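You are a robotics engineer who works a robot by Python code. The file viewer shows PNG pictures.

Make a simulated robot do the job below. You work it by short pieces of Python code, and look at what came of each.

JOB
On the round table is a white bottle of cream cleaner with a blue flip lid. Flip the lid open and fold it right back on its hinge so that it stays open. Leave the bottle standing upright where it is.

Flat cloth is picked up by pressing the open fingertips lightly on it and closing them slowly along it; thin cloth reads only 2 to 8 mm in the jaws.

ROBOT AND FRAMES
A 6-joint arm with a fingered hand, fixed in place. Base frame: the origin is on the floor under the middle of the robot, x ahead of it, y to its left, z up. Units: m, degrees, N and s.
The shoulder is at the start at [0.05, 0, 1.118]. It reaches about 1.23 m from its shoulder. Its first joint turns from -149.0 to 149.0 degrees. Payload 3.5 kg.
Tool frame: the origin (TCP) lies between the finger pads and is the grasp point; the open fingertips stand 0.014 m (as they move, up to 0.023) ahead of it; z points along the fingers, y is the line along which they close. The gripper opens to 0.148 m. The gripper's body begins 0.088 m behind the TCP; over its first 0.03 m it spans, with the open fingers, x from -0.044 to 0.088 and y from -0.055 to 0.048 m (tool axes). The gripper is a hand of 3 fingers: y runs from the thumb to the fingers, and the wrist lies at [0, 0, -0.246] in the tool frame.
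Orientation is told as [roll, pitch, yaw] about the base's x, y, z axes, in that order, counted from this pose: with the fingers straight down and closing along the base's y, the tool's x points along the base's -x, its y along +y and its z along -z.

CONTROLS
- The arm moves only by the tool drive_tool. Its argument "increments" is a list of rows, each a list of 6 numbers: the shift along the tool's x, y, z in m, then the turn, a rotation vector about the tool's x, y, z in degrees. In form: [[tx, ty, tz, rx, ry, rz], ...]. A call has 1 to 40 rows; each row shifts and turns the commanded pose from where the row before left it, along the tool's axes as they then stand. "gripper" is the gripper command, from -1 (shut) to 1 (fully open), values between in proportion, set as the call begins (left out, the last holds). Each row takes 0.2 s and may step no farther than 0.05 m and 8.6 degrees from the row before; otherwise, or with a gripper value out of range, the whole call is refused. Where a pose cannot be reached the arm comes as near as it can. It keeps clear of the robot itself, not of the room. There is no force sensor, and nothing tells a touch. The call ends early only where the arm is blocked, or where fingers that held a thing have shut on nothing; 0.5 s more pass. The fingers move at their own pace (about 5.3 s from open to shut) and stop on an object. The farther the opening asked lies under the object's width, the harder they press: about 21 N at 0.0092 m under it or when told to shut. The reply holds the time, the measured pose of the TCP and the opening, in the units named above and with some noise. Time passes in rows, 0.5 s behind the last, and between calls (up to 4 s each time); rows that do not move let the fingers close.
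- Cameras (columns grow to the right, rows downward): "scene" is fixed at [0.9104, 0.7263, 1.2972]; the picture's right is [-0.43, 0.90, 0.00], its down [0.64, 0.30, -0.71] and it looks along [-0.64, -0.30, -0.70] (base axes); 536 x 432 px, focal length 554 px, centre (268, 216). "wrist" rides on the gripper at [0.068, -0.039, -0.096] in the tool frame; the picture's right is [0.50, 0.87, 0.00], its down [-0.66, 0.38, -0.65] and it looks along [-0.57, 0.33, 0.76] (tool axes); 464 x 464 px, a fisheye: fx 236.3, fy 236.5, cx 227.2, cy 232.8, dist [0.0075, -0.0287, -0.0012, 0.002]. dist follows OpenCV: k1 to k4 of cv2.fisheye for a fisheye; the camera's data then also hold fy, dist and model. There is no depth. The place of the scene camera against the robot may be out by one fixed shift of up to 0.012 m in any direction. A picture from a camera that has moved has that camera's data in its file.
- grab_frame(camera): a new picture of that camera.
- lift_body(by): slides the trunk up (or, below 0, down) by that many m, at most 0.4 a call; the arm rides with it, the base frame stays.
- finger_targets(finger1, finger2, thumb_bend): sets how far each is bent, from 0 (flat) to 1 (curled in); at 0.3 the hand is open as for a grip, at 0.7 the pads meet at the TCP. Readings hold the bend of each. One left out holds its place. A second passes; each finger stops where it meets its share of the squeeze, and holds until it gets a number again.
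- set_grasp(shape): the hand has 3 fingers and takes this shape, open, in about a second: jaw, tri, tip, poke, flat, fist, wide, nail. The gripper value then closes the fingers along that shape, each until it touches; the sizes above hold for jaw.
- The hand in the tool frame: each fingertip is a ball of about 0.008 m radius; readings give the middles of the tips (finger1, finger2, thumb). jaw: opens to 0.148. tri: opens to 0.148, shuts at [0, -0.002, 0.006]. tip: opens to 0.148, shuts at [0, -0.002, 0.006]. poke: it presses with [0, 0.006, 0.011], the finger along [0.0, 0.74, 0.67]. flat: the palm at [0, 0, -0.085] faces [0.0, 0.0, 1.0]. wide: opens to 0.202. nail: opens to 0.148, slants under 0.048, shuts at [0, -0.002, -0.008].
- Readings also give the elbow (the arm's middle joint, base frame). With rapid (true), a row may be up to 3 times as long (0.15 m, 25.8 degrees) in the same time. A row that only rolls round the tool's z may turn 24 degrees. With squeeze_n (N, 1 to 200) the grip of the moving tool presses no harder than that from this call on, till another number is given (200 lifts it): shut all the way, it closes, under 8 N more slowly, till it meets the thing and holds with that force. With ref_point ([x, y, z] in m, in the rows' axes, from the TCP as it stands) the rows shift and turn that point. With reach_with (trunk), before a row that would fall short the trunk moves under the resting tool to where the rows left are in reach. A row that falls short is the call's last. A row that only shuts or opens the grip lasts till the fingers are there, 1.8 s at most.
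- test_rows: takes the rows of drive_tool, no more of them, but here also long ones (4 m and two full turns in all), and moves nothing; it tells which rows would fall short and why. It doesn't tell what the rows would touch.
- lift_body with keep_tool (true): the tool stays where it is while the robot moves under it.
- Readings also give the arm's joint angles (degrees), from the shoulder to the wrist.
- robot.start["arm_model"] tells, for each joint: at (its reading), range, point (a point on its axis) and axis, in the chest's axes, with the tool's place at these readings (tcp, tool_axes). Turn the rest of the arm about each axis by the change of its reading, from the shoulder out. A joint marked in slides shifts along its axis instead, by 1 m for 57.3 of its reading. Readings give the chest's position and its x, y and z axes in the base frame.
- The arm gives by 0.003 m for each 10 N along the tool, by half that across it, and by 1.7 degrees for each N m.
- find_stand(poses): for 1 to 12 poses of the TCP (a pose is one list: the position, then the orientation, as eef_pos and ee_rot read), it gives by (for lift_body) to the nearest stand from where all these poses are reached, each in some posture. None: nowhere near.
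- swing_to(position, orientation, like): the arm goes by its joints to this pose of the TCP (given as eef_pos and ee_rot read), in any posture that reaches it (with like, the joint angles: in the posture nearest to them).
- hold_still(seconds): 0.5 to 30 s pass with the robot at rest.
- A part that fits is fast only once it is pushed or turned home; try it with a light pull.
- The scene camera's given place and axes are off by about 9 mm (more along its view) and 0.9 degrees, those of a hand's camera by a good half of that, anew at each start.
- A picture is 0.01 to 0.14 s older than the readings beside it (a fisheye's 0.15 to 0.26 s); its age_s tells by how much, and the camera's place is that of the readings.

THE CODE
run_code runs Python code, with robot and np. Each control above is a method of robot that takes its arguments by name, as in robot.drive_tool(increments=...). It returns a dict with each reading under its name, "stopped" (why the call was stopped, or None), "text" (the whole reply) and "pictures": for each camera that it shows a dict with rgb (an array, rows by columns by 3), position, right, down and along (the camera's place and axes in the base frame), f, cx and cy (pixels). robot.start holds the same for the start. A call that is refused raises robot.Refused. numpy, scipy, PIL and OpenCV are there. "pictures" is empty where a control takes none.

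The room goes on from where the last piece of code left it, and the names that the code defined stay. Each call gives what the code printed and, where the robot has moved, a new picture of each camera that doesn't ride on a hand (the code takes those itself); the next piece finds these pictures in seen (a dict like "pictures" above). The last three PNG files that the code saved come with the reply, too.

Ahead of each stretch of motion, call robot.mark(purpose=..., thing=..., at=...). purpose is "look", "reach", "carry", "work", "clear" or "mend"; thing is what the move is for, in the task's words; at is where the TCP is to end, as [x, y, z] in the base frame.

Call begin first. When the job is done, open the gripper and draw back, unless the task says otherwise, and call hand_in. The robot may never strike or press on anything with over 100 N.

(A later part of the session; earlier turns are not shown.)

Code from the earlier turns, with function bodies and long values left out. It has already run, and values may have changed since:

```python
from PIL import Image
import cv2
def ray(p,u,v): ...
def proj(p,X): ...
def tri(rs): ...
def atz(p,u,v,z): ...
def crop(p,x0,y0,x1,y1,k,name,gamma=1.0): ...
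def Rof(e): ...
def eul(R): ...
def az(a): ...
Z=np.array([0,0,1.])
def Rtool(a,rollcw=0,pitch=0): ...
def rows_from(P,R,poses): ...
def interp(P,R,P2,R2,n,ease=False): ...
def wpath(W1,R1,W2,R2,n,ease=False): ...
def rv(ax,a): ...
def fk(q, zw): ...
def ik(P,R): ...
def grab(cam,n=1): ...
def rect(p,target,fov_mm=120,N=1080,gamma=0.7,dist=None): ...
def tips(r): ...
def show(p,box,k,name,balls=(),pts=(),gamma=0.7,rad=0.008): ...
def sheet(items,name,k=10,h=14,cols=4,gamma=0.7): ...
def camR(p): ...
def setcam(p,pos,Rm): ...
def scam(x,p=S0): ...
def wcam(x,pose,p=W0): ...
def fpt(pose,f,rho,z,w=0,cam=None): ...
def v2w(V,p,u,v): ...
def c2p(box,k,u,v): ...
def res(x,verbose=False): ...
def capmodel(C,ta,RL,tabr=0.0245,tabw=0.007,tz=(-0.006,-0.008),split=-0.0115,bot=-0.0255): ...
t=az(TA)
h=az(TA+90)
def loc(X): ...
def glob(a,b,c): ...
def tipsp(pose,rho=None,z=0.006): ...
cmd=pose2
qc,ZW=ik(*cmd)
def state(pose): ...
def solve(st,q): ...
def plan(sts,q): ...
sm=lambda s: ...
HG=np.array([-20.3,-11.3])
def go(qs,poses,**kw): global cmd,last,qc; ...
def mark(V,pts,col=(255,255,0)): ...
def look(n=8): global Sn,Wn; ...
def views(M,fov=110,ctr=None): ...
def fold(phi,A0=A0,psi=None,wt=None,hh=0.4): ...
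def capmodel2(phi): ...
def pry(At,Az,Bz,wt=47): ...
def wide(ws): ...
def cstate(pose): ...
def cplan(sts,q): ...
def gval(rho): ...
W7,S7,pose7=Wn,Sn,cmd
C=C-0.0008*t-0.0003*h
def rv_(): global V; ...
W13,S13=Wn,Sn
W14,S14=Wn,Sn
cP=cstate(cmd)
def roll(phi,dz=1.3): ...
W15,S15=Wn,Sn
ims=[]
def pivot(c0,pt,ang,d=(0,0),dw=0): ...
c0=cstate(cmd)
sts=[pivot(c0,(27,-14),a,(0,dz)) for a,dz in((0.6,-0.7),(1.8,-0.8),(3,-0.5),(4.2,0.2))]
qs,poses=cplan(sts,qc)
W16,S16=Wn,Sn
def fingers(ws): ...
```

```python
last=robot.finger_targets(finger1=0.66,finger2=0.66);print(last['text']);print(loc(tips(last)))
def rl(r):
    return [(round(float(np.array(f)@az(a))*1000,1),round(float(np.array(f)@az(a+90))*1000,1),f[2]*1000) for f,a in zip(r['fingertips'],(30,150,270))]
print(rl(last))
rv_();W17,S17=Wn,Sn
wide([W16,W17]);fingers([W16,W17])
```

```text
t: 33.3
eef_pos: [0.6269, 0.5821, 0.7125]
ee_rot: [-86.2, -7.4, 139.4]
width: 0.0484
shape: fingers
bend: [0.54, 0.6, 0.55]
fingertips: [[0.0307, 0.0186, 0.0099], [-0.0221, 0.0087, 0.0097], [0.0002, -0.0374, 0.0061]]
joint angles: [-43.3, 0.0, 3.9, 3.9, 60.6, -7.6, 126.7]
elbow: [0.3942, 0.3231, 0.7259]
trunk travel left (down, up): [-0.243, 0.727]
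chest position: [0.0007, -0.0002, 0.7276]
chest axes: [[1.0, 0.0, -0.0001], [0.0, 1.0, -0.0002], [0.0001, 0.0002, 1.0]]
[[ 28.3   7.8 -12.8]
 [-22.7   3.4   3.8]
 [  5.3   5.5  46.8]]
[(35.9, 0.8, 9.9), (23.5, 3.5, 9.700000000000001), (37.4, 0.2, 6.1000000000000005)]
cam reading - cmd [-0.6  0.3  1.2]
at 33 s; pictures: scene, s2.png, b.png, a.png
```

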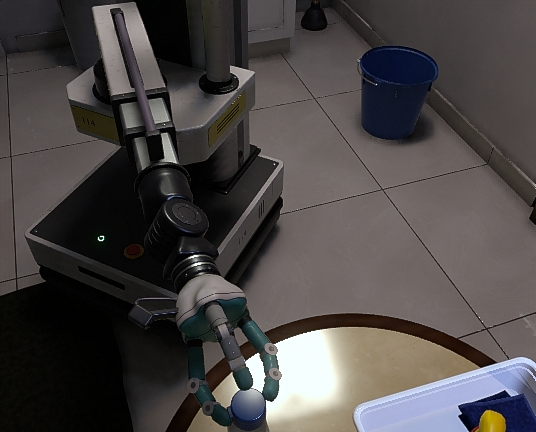

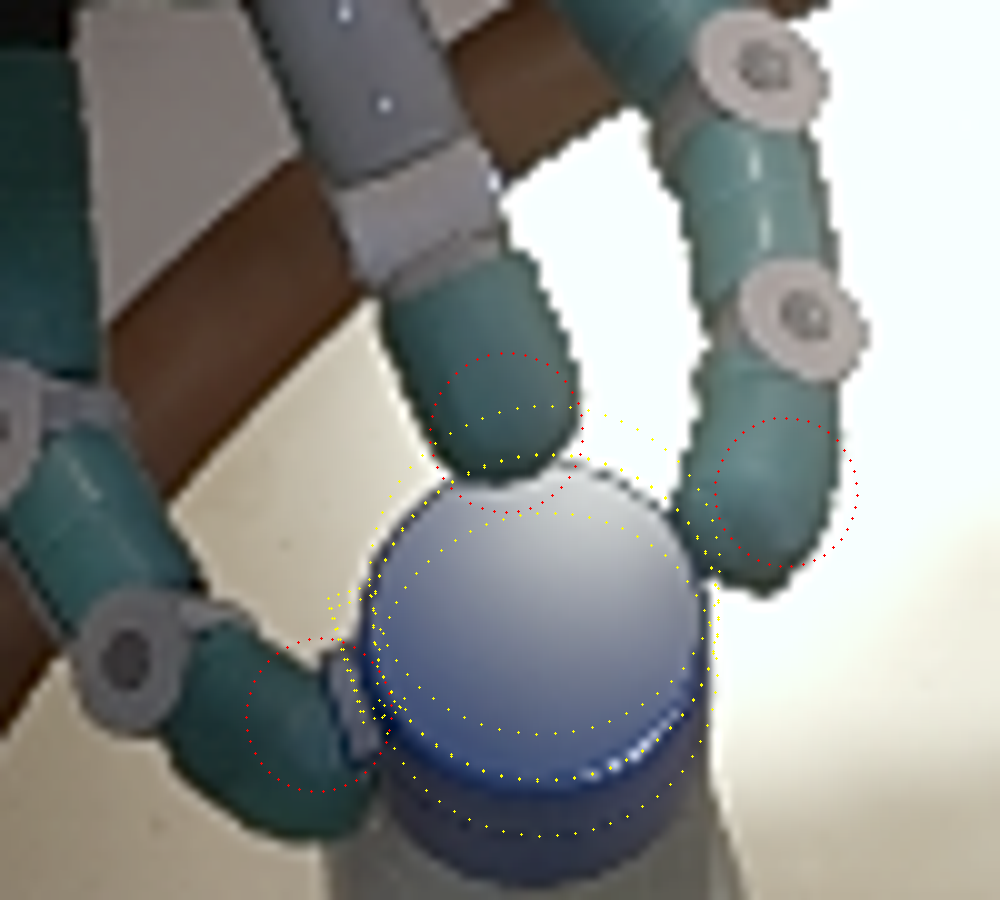

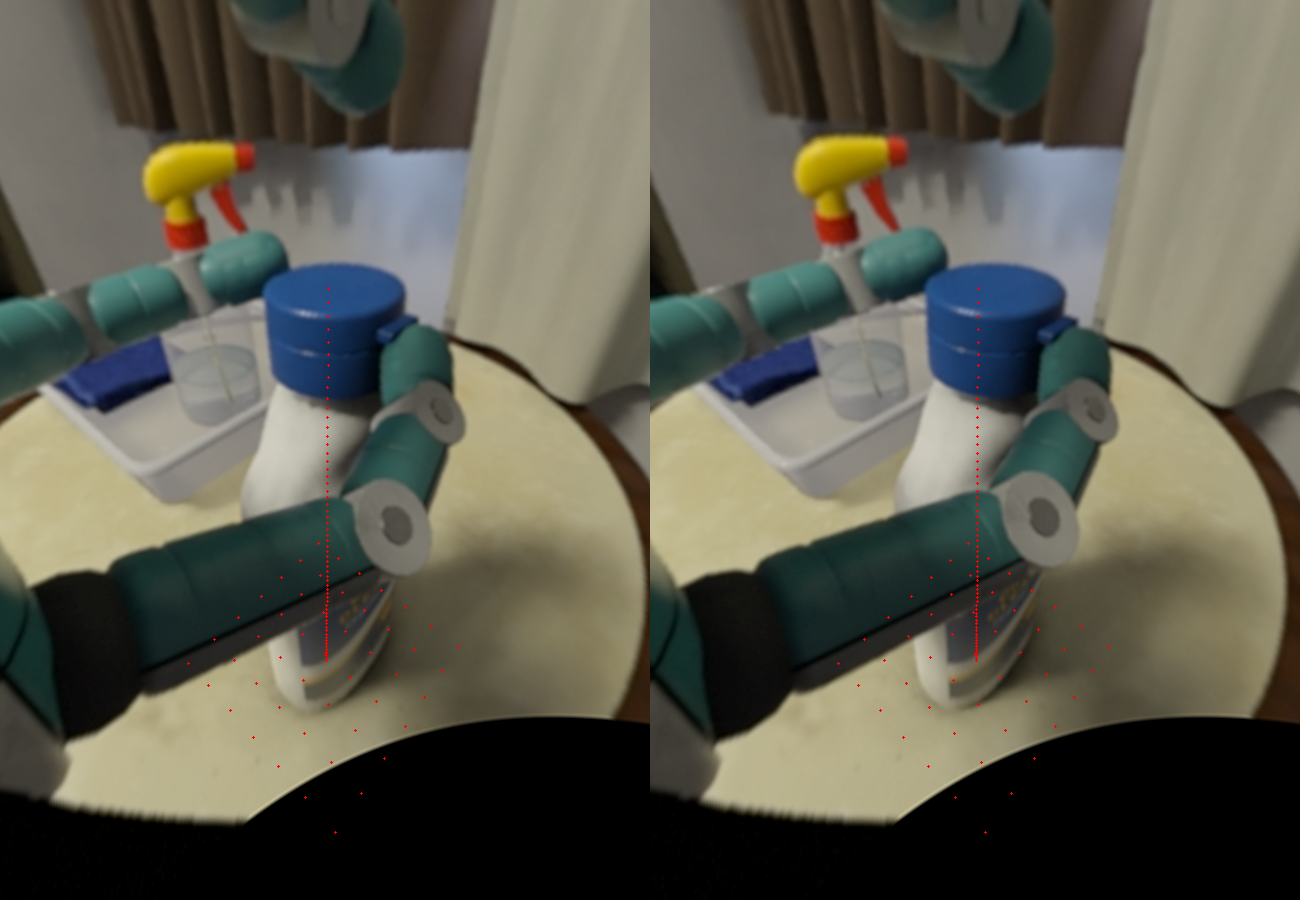

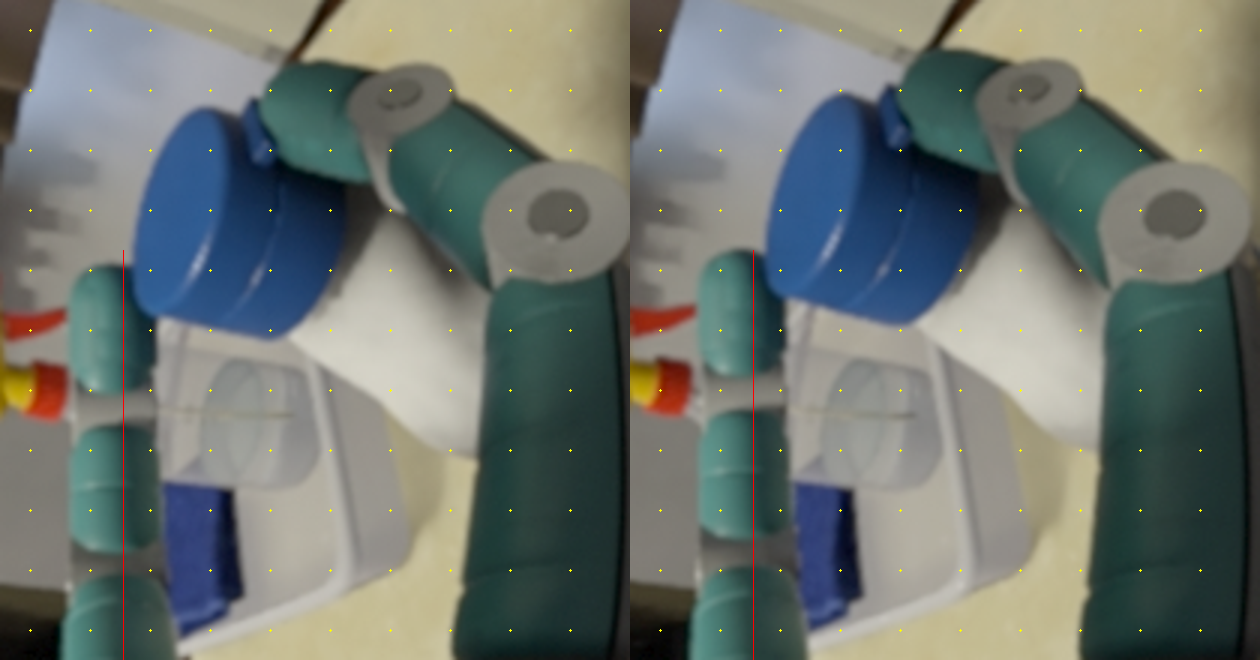

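```python
look(6);W17,S17=Wn,Sn
from scipy import ndimage as ndi
def bluemask(w,ctr):
    V=rect(w,ctr,80,640,gamma=1);im=V['rgb'].astype(float)+4
    m=(im[...,2]/im[...,1]>1.35)&(im[...,2]/im[...,0]>1.6)
    m=ndi.binary_fill_holes(ndi.binary_closing(m,iterations=4))
    lab,n=ndi.label(m);m=lab==lab[320,300]
    return V,m
ims=[]
for w,s_,uv in ((W13,S13,(249.2,398.6)),(W14,S14,(249.0,399.6)),(W15,S15,(249.0,399.9)),(W16,S16,(247.0,400.9)),(W17,S17,(247.8,403.7))):
    V,m=bluemask(w,C-0.012*Z);cy,cx=ndi.center_of_mass(m)
    o,d=ray(V,cx,cy);o=o+0.0125*Z
    X_,e=tri([(o,d),ray(s_,*uv)]);print(loc(X_),np.round(np.array(e)*1000,1),m.sum())
    im=V['rgb'].copy();im[m^ndi.binary_erosion(m)]=(255,0,0);ims.append(im)
Image.fromarray(np.hstack([ims[0],ims[3],ims[4]])).save('a.png')
# the foot, mapped onto the table plane
ims=[]
for w in (W7,W13,W15,W16,W17):
    u,v=np.meshgrid(np.linspace(-60,60,360),np.linspace(60,-120,540))
    X_=C+(u.ravel()[:,None]*t+v.ravel()[:,None]*h-232*Z)/1000
    m=proj(w,X_).astype(np.float32).reshape(540,360,2);im=cv2.remap(w['rgb'],m[...,0],m[...,1],cv2.INTER_CUBIC)
    im=((im/255.)**.8*255).astype(np.uint8);im[::30,::30]=(255,0,0);im[::3,180]=(255,0,0);ims.append(im)
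Image.fromarray(np.hstack(ims)).save('b.png')
```

```text
cam reading - cmd [-0.6  0.3  1.2]
[[-0.6 -0.3 -1. ]] [0.5 0.5] 78173
[[-0.3  0.7 -0.7]] [0.8 0.8] 76257
[[-0.1  1.1 -0.8]] [0.7 0.7] 79978
[[ 2.1  1.6 -0.3]] [1. 1.] 82809
[[ 2.5  4.9 -1.1]] [0.5 0.5] 81810
at 33 s; pictures: a.png, b.png
```

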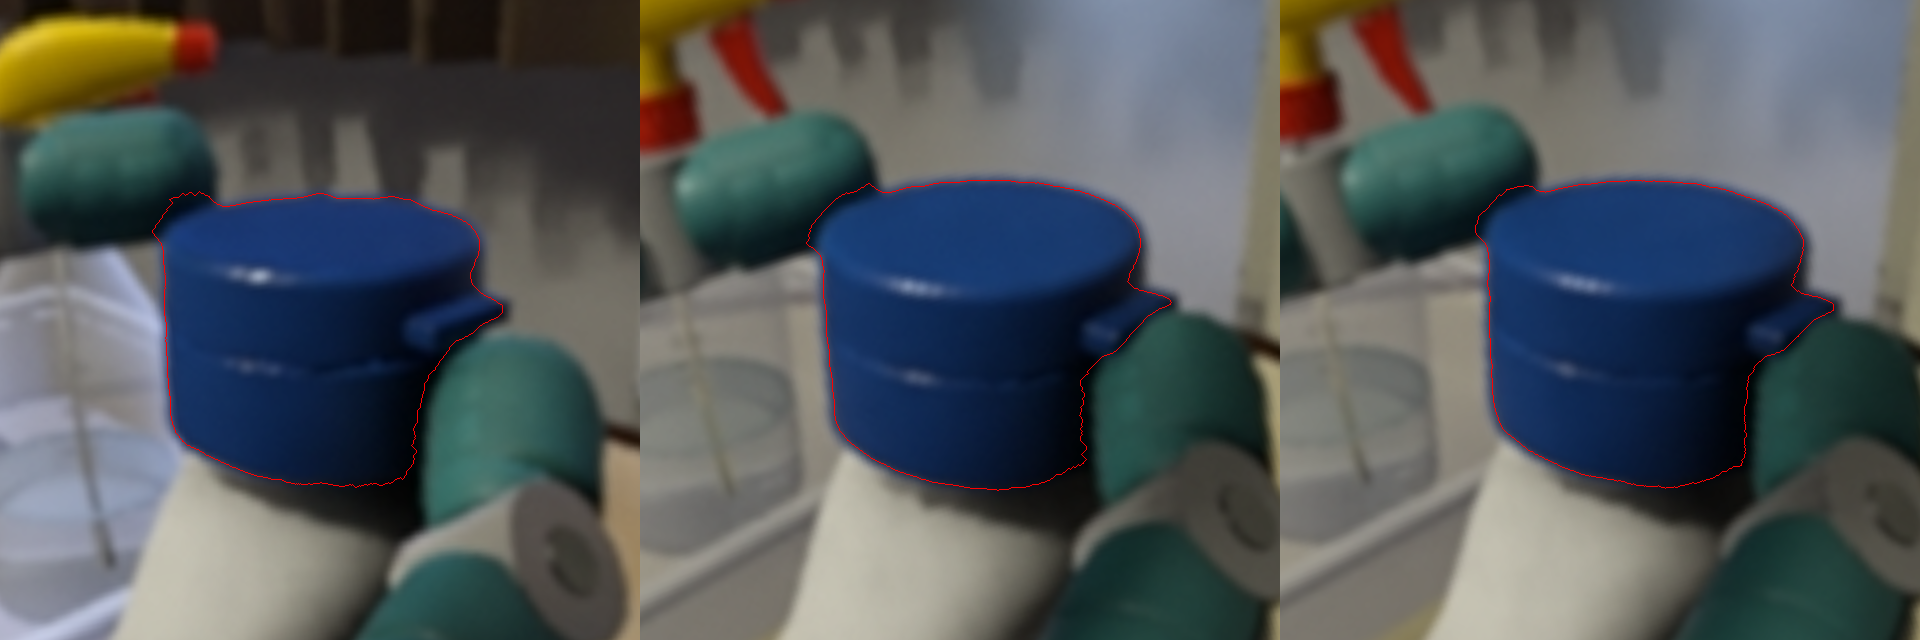

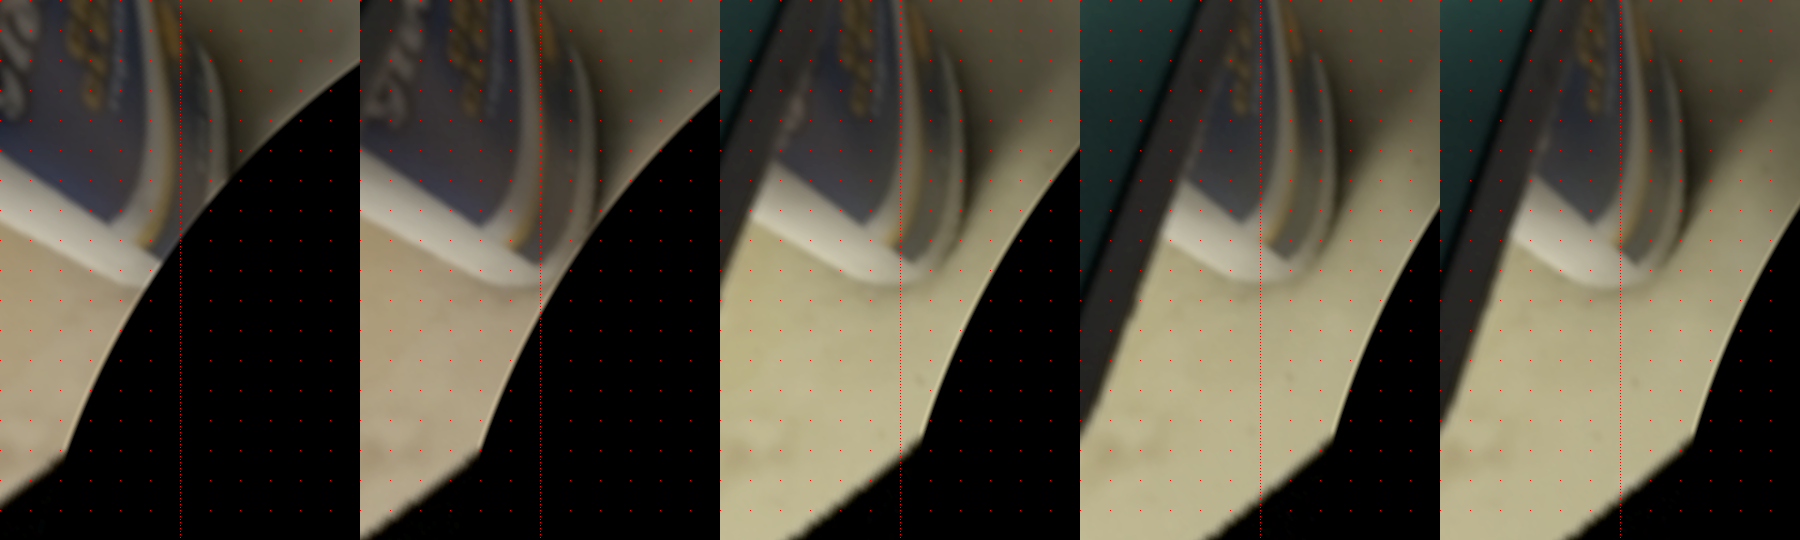

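```python
c0=cstate(cmd);print(c0)
sts=[]
for u in (0.2,0.4,0.6,0.8,1.0):
    st=pivot(c0,(12,-14),5.5*u,(-2.5*u,-0.6*min(1,2*u)),dw=0);st[1]-=4*min(1,1.5*u);sts.append(st)
qs,poses=cplan(sts,qc)
go(qs,poses);print(rl(last))
```

```text
[ 1.1883  2.2     9.0761 -7.4    26.5   ]
t: 34.6
eef_pos: [0.6218, 0.5817, 0.71]
ee_rot: [-85.8, -1.9, 140.6]
width: 0.0486
shape: fingers
bend: [0.54, 0.61, 0.55]
fingertips: [[0.0308, 0.0186, 0.0097], [-0.0217, 0.0076, 0.0099], [0.0002, -0.0374, 0.0061]]
joint angles: [-43.3, 0.0, 3.8, 3.8, 60.3, -8.5, 121.5]
elbow: [0.3932, 0.323, 0.7296]
joints allow a turn about the tool's z of: [50.0, -290.0]
trunk travel left (down, up): [-0.243, 0.727]
chest position: [0.0007, -0.0002, 0.7276]
chest axes: [[1.0, 0.0, 0.0], [0.0, 1.0, -0.0002], [0.0, 0.0002, 1.0]]
cmd [0.6211 0.582  0.7101] [-85.6991  -1.887  140.7195] [ 43.2343   0.5723  60.4764  -8.7488 121.1292]
tips cmd [ 24.5   0.2 -10.1 -32.2  -6.4  -8.2  -2.7   0.8  40.2]
tips meas [ 27.    4.3 -12.6 -24.9  -0.7   0.1  -1.6   1.5  44.5]
[(36.0, 0.7, 9.700000000000001), (22.6, 4.3, 9.9), (37.4, 0.2, 6.1000000000000005)]
at 35 s; pictures: scene
```

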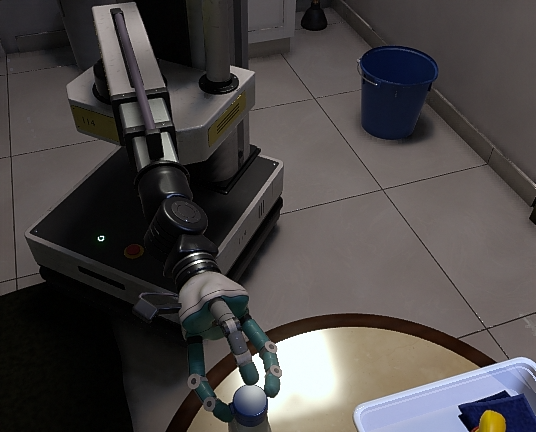

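```python
rv_();W18,S18=Wn,Sn
wide([W17,W18])
```

```text
cam reading - cmd [-0.7 -2.6  1.7]
at 35 s; pictures: v.png, s2.png, b.png
```

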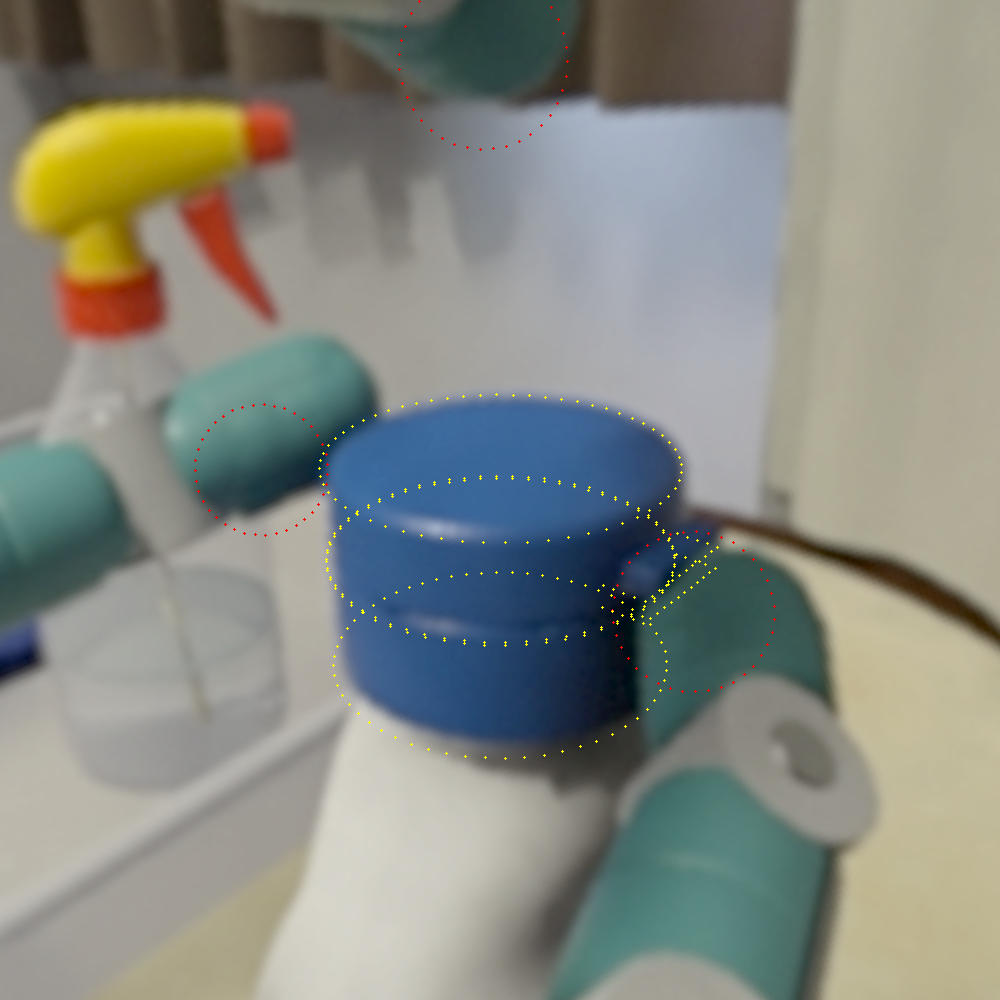

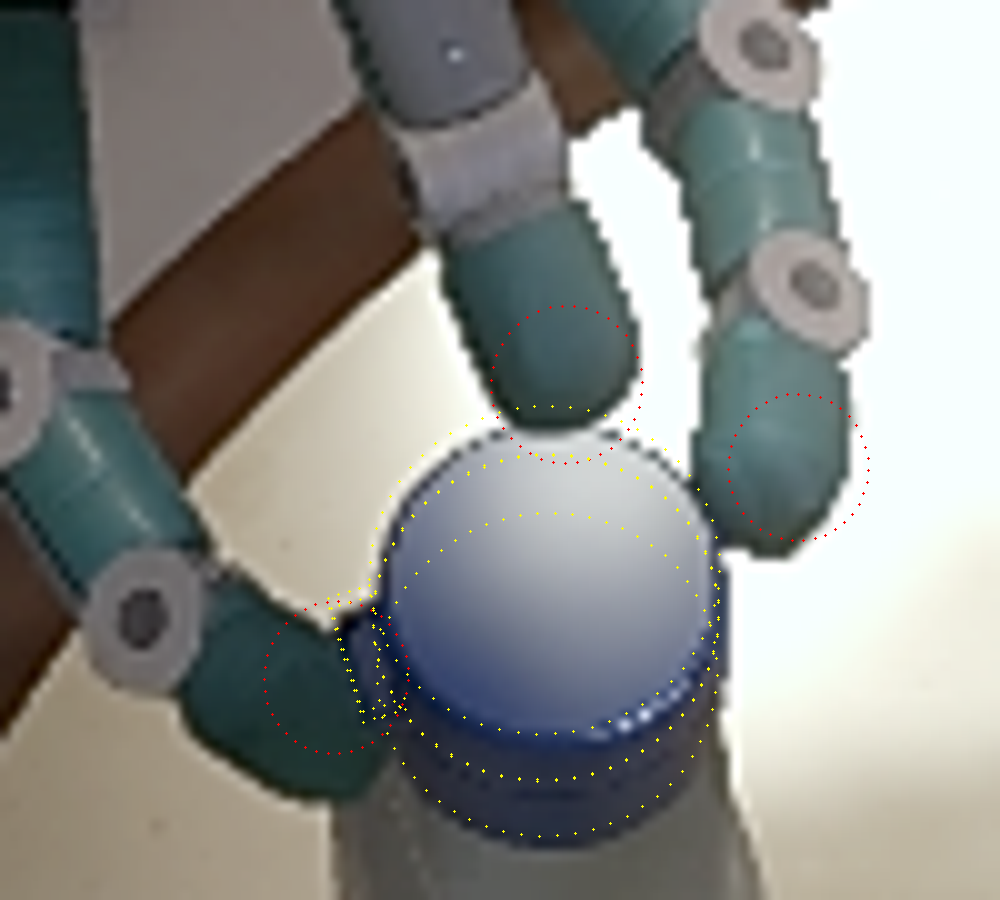

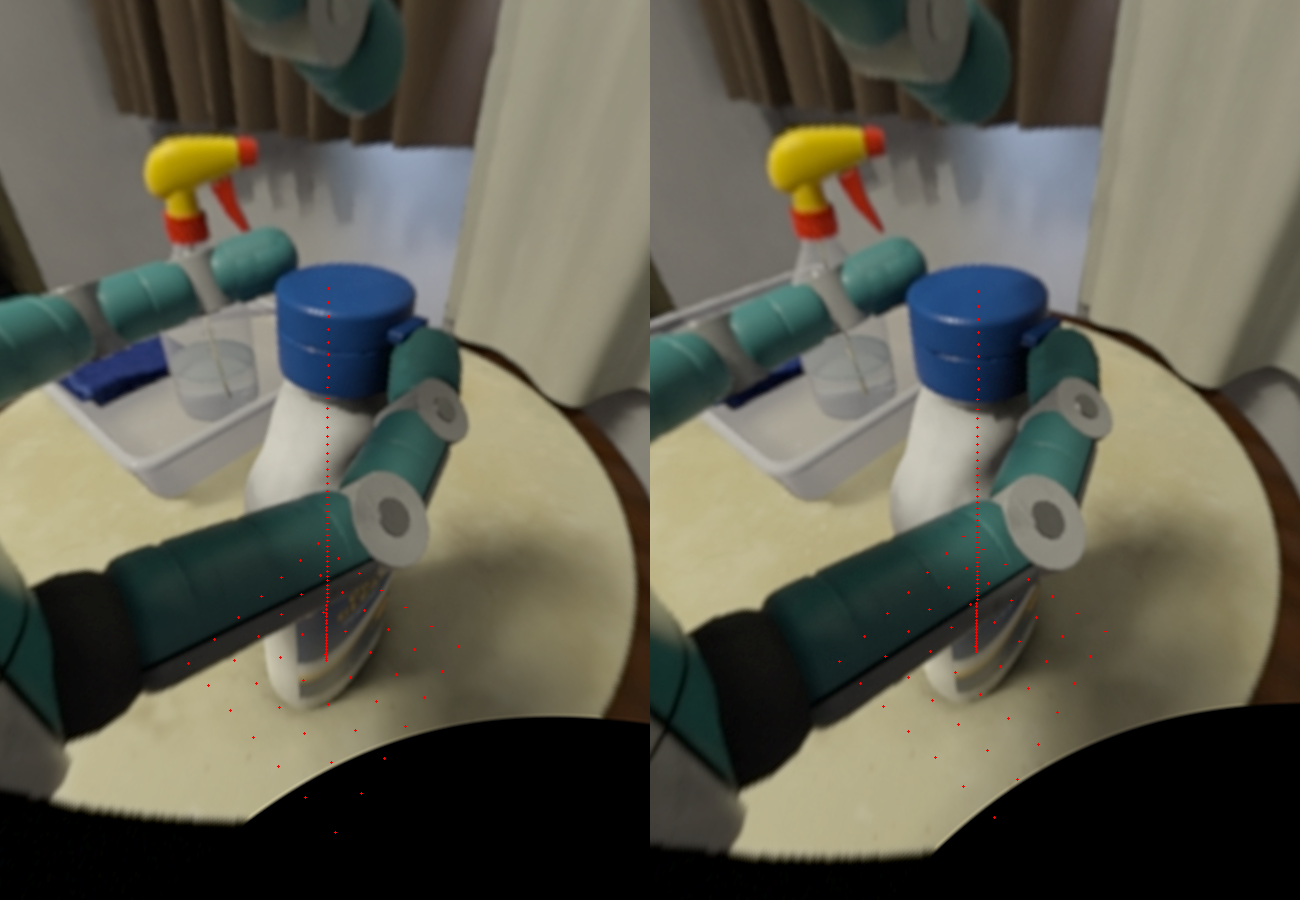

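```python
c0=cstate(cmd);print(c0)
c1=np.array([7.3,-1.8,7.2,-17,31])
qs,poses=cplan([c0+(c1-c0)*u for u in (0.15,0.4,0.65,0.87,1)],qc)
robot.mark(purpose='mend',thing='blue flip lid: reseat the rear finger on top of the hinge end',at=[float(x) for x in poses[-1][0]])
go(qs,poses);print(rl(last))
last=robot.finger_targets(finger1=0.505,finger2=0.545);print(last['text']);print(loc(tips(last)),rl(last))
```

```text
[-3.4737 -1.8     7.3336 -1.9    26.5   ]
t: 35.9
eef_pos: [0.6285, 0.5748, 0.7093]
ee_rot: [-85.6, -16.7, 138.1]
width: 0.0446
shape: fingers
bend: [0.55, 0.6, 0.55]
fingertips: [[0.0307, 0.0139, 0.0106], [-0.022, 0.0113, 0.0098], [0.0002, -0.0374, 0.0061]]
joint angles: [-42.9, 0.0, 3.7, 3.7, 57.0, -7.7, 139.5]
elbow: [0.3938, 0.3227, 0.7291]
joints allow a turn about the tool's z of: [30.0, -310.0]
trunk travel left (down, up): [-0.243, 0.727]
chest position: [0.0007, -0.0002, 0.7276]
chest axes: [[1.0, 0.0, 0.0], [0.0, 1.0, -0.0002], [0.0, 0.0002, 1.0]]
cmd [0.6284 0.5743 0.71  ] [-85.4737 -16.959  138.0978] [ 42.7825   0.5718  56.7809  -7.9197 139.977 ]
tips cmd [ 29.9  -1.5 -16.9 -24.7  -5.4  -0.2  16.7   1.5  38.7]
tips meas [ 32.    3.9 -15.9 -17.5  -0.3   1.8  17.7   2.3  42.2]
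[(33.5, -3.3, 10.6), (24.7, 1.2, 9.799999999999999), (37.4, 0.2, 6.1000000000000005)]
t: 37.2
eef_pos: [0.6287, 0.5745, 0.7093]
ee_rot: [-85.6, -16.7, 138.1]
width: 0.0558
shape: fingers
bend: [0.5, 0.54, 0.55]
fingertips: [[0.039, 0.022, 0.0064], [-0.0334, 0.0177, 0.0076], [0.0002, -0.0374, 0.0061]]
joint angles: [-42.9, 0.0, 3.7, 3.7, 56.9, -7.7, 139.6]
elbow: [0.3943, 0.3204, 0.7276]
trunk travel left (down, up): [-0.243, 0.727]
chest position: [0.0007, -0.0002, 0.7276]
chest axes: [[1.0, 0.0, 0.0], [0.0, 1.0, -0.0001], [0.0, 0.0001, 1.0]]
[[ 38.4  -0.6 -25.7]
 [-29.6  -3.9  -0.9]
 [ 18.    2.2  42.2]] [(44.8, -0.4, 6.4), (37.8, 1.4, 7.6), (37.4, 0.2, 6.1000000000000005)]
at 37 s; pictures: scene
```

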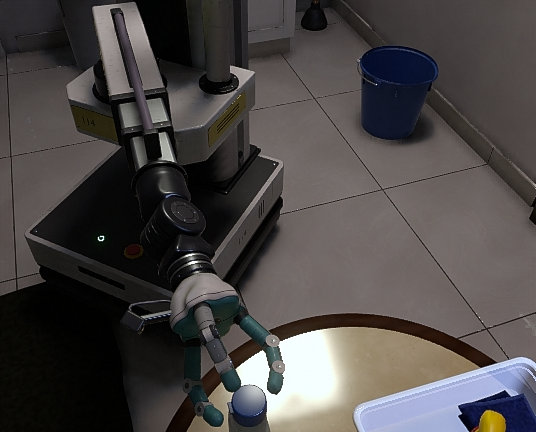

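```python
def tipsr(pose,rh): return np.array([fpt(pose,f,r/1000,0.006) for f,r in zip('12t',rh)])
def views(M,fov=110,ctr=None):
    T=tipsr(cmd,[x[0] for x in rl(last)])
    V=rect(Wn,C-0.005*Z if ctr is None else ctr,fov,1000,gamma=1)
    show(V,(0,0,1000,1000),1,'v.png',T,M,gamma=0.7);show(Sn,(205,342,315,432),10,'s2.png',T,M);return V
rv_();W19,S19=Wn,Sn
def foot(ws):
    ims=[]
    for w in ws:
        u,v=np.meshgrid(np.linspace(-60,60,360),np.linspace(60,-120,540))
        X_=Cf+(u.ravel()[:,None]*tf+v.ravel()[:,None]*hf-232*Z)/1000
        m=proj(w,X_).astype(np.float32).reshape(540,360,2);im=cv2.remap(w['rgb'],m[...,0],m[...,1],cv2.INTER_CUBIC)
        im=((im/255.)**.8*255).astype(np.uint8);im[::30,::30]=(255,0,0);im[::3,180]=(255,0,0);ims.append(im)
    Image.fromarray(np.hstack(ims)).save('b.png')
Cf,tf,hf=C.copy(),t.copy(),h.copy()
foot([W13,W17,W18,W19])
```

```text
cam reading - cmd [-1.5 -0.3  0.1]
at 37 s; pictures: v.png, s2.png, b.png
```

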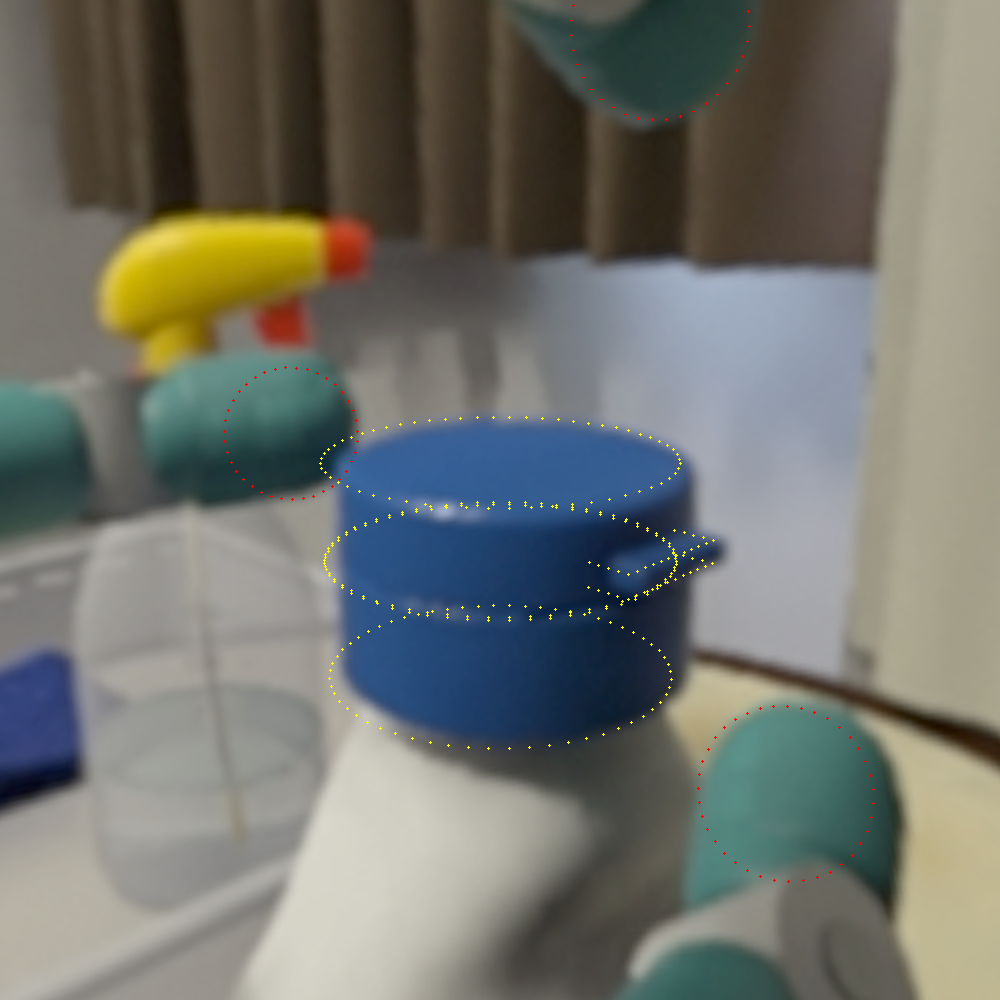

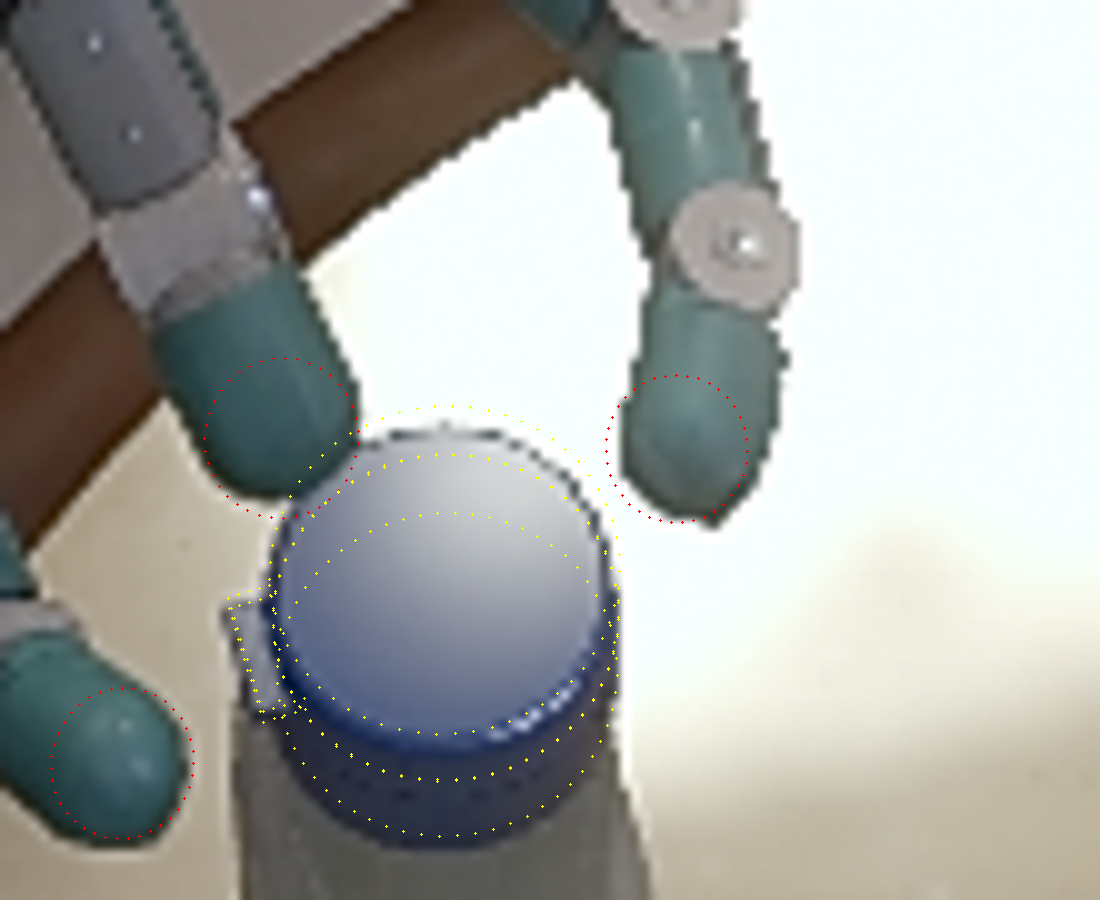

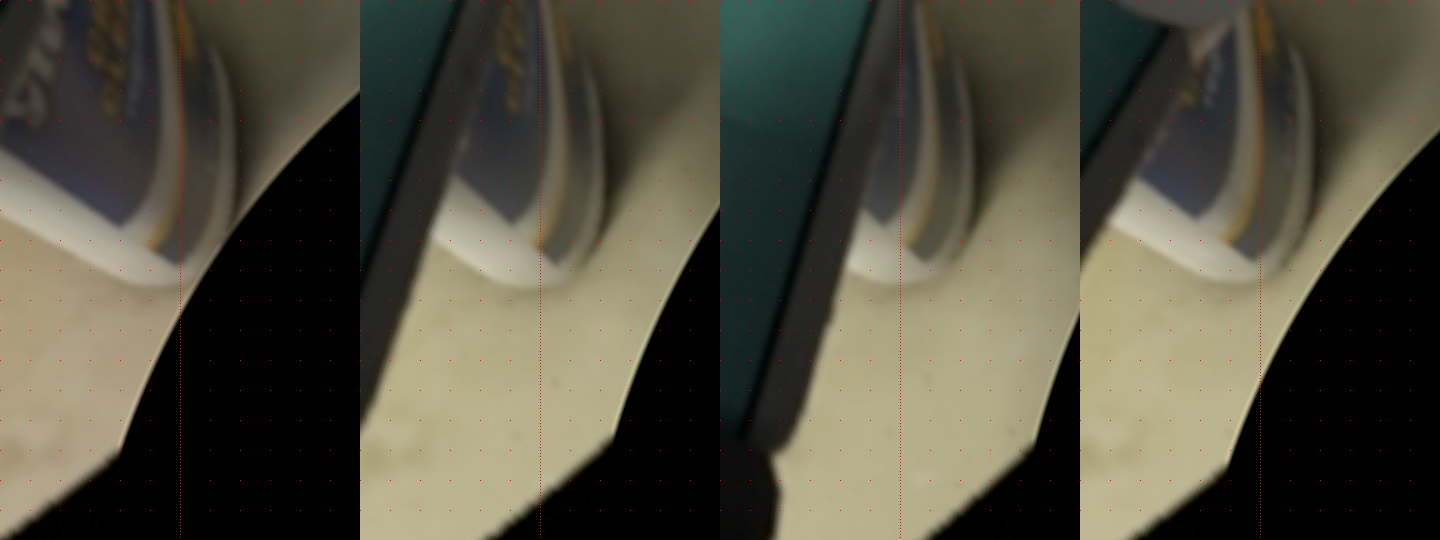

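```python
C=C+0.001*t+0.0013*h
c0=cstate(cmd);c1=np.array([2.9,0.8,13.6,-19,30])
qs,poses=cplan([c0+(c1-c0)*u for u in (0.5,1)],qc)
go(qs,poses,squeeze_n=200)
last=robot.finger_targets(finger1=0.535,finger2=0.648);print(loc(tips(last)),rl(last))
c2=np.array([2.3,0.8,9.0,-14,28])
qs,poses=cplan([c1+(c2-c1)*u for u in (0.35,0.7,1)],qc)
robot.mark(purpose='reach',thing='blue flip lid: hold the bottle down at the hinge',at=[float(x) for x in poses[-1][0]])
if 16<rl(last)[1][0]<22:
    go(qs,poses);print(rl(last))
```

```text
t: 38.0
eef_pos: [0.6274, 0.5775, 0.7162]
ee_rot: [-87.1, -19.0, 139.2]
width: 0.0558
shape: fingers
bend: [0.5, 0.54, 0.55]
fingertips: [[0.039, 0.0224, 0.0062], [-0.0322, 0.0175, 0.0056], [0.0002, -0.0374, 0.0061]]
joint angles: [-42.8, 0.0, 3.8, 3.8, 69.3, -7.8, 129.6]
elbow: [0.3952, 0.3232, 0.728]
joints allow a turn about the tool's z of: [40.0, -300.0]
trunk travel left (down, up): [-0.243, 0.727]
chest position: [0.0007, -0.0002, 0.7276]
chest axes: [[1.0, 0.0, 0.0], [0.0, 1.0, -0.0001], [0.0, 0.0001, 1.0]]
cmd [0.6289 0.5794 0.7162] [-86.9672 -18.9272 139.2066] [ 42.7906   0.5756  68.742   -7.9342 130.0243]
tips cmd [ 24.6   1.9 -11.3 -29.3  -3.    7.3  13.4   3.5  44.8]
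tips meas [ 32.8   0.1 -20.2 -32.6  -6.2   7.6  15.4   1.4  48.9]
[[ 28.1   0.1 -16.6]
 [-16.3  -4.2  10.3]
 [ 15.3   1.2  49. ]] [(39.3, 1.0, 6.7), (19.9, 0.4, 5.8999999999999995), (37.4, 0.2, 6.1000000000000005)]
t: 39.9
eef_pos: [0.628, 0.5795, 0.711]
ee_rot: [-86.0, -14.1, 138.9]
width: 0.051
shape: fingers
bend: [0.53, 0.65, 0.55]
fingertips: [[0.0335, 0.0205, 0.0067], [-0.0174, 0.0066, 0.0055], [0.0002, -0.0374, 0.0061]]
joint angles: [-43.0, 0.0, 3.9, 3.9, 60.8, -7.9, 133.1]
elbow: [0.398, 0.3243, 0.7288]
joints allow a turn about the tool's z of: [40.0, -310.0]
trunk travel left (down, up): [-0.243, 0.727]
chest position: [0.0005, -0.0004, 0.7276]
chest axes: [[1.0, 0.0002, 0.0003], [-0.0002, 1.0, 0.0001], [-0.0003, -0.0001, 1.0]]
cmd [0.6285 0.5799 0.7117] [-85.9626 -13.9508 138.9017] [ 42.9899   0.5757  60.2649  -7.9186 133.4834]
tips cmd [ 26.1   1.7 -13.9 -29.2  -3.1  -0.1  10.    3.8  40.9]
tips meas [ 29.7   1.8 -19.8 -16.1  -2.4   6.2  11.3   3.7  44.4]
[(39.3, 1.0, 6.7), (18.4, 3.0, 5.5), (37.4, 0.2, 6.1000000000000005)]
at 40 s; pictures: scene
```

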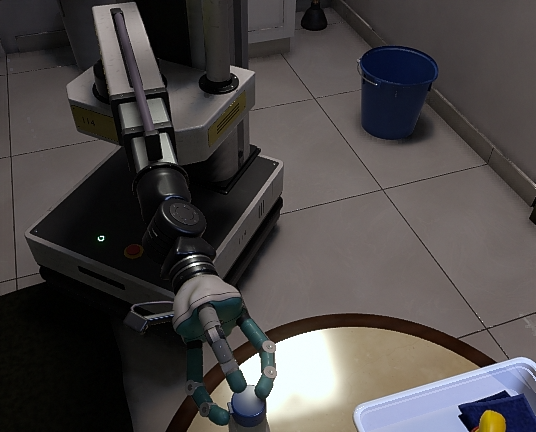

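```python
rv_();W20,S20=Wn,Sn;fingers([W19,W20])
```

```text
cam reading - cmd [-1.1 -1.1  1.2]
at 40 s; pictures: v.png, s2.png, a.png
```

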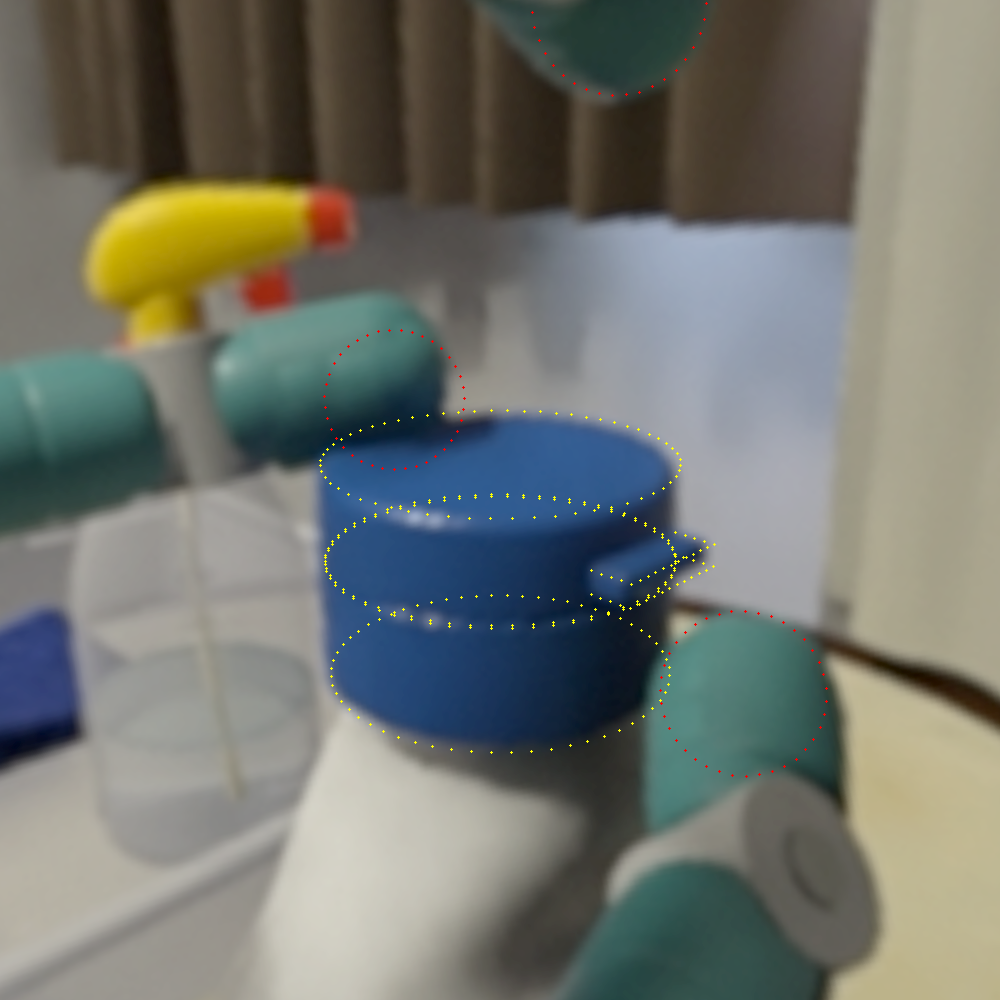

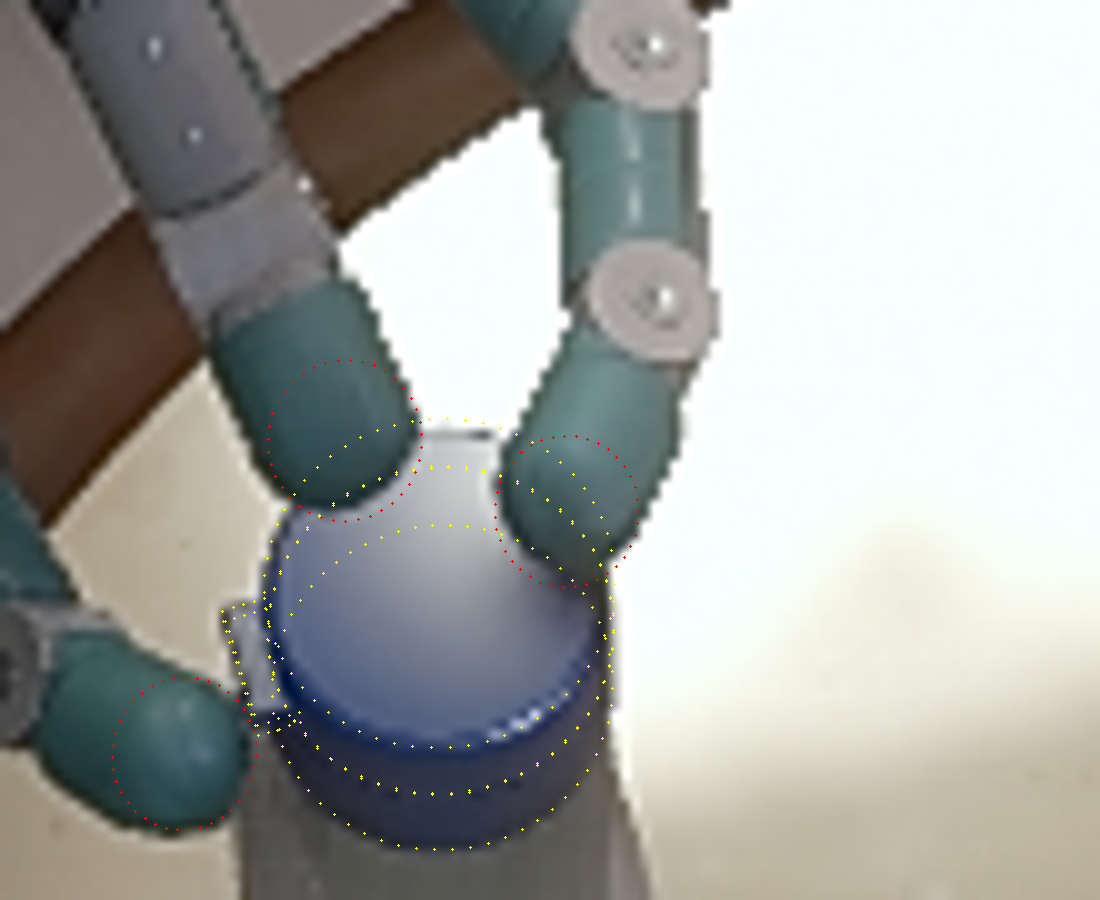

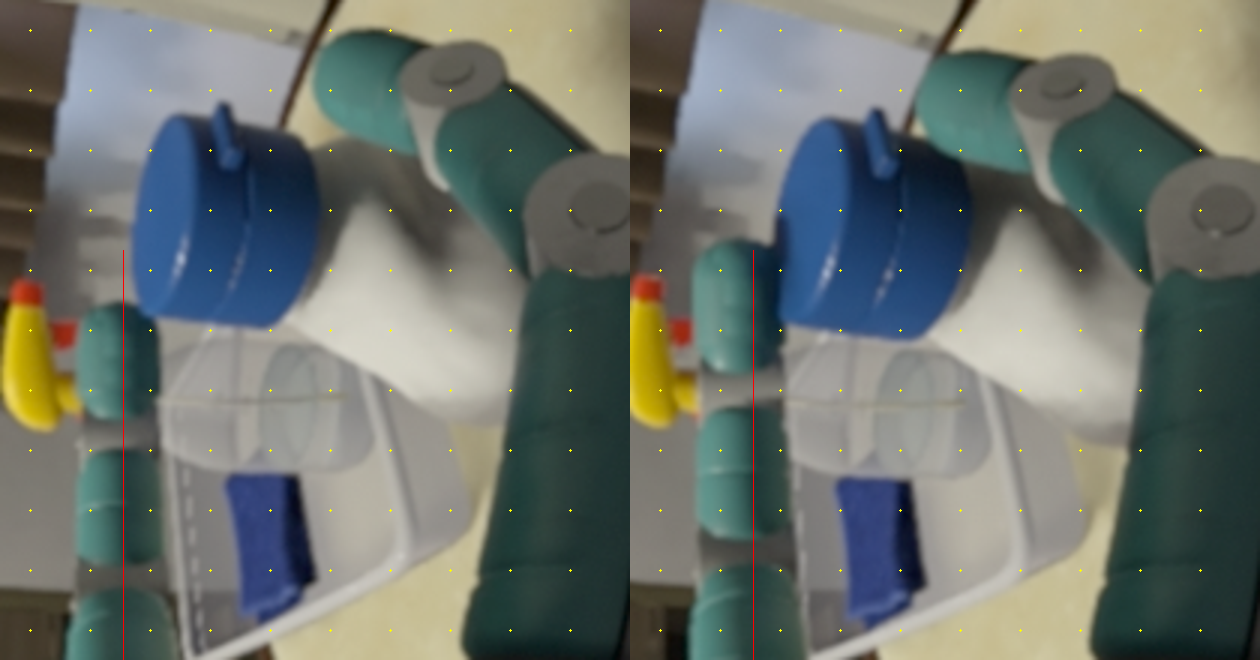

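```python
robot.mark(purpose='work',thing='blue flip lid: flip it open',at=[float(x) for x in cmd[0]])
last=robot.finger_targets(finger1=0.65);print(last['text']);print(loc(tips(last)),rl(last))
```

```text
t: 41.1
eef_pos: [0.6286, 0.579, 0.7126]
ee_rot: [-86.0, -14.4, 138.9]
width: 0.0441
shape: fingers
bend: [0.57, 0.63, 0.55]
fingertips: [[0.0276, 0.0153, 0.0108], [-0.0189, 0.0079, 0.0063], [0.0002, -0.0374, 0.0061]]
joint angles: [-42.9, 0.0, 3.9, 3.9, 60.8, -8.0, 133.5]
elbow: [0.398, 0.3234, 0.7279]
trunk travel left (down, up): [-0.243, 0.727]
chest position: [0.0005, -0.0004, 0.7275]
chest axes: [[1.0, -0.0002, 0.0003], [0.0002, 1.0, 0.0001], [-0.0003, -0.0001, 1.0]]
[[ 25.5   5.9 -12.1]
 [-17.2  -1.7   6.9]
 [ 12.2   3.8  46. ]] [(31.6, -0.5, 10.8), (20.3, 2.6, 6.3), (37.4, 0.2, 6.1000000000000005)]
at 41 s; pictures: scene
```

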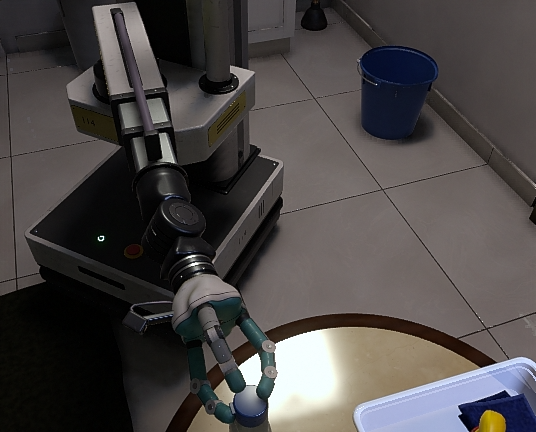

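```python
rv_();W21,S21=Wn,Sn;fingers([W20,W21])
```

```text
cam reading - cmd [ 0.9 -3.2  1. ]
at 41 s; pictures: v.png, s2.png, a.png
```

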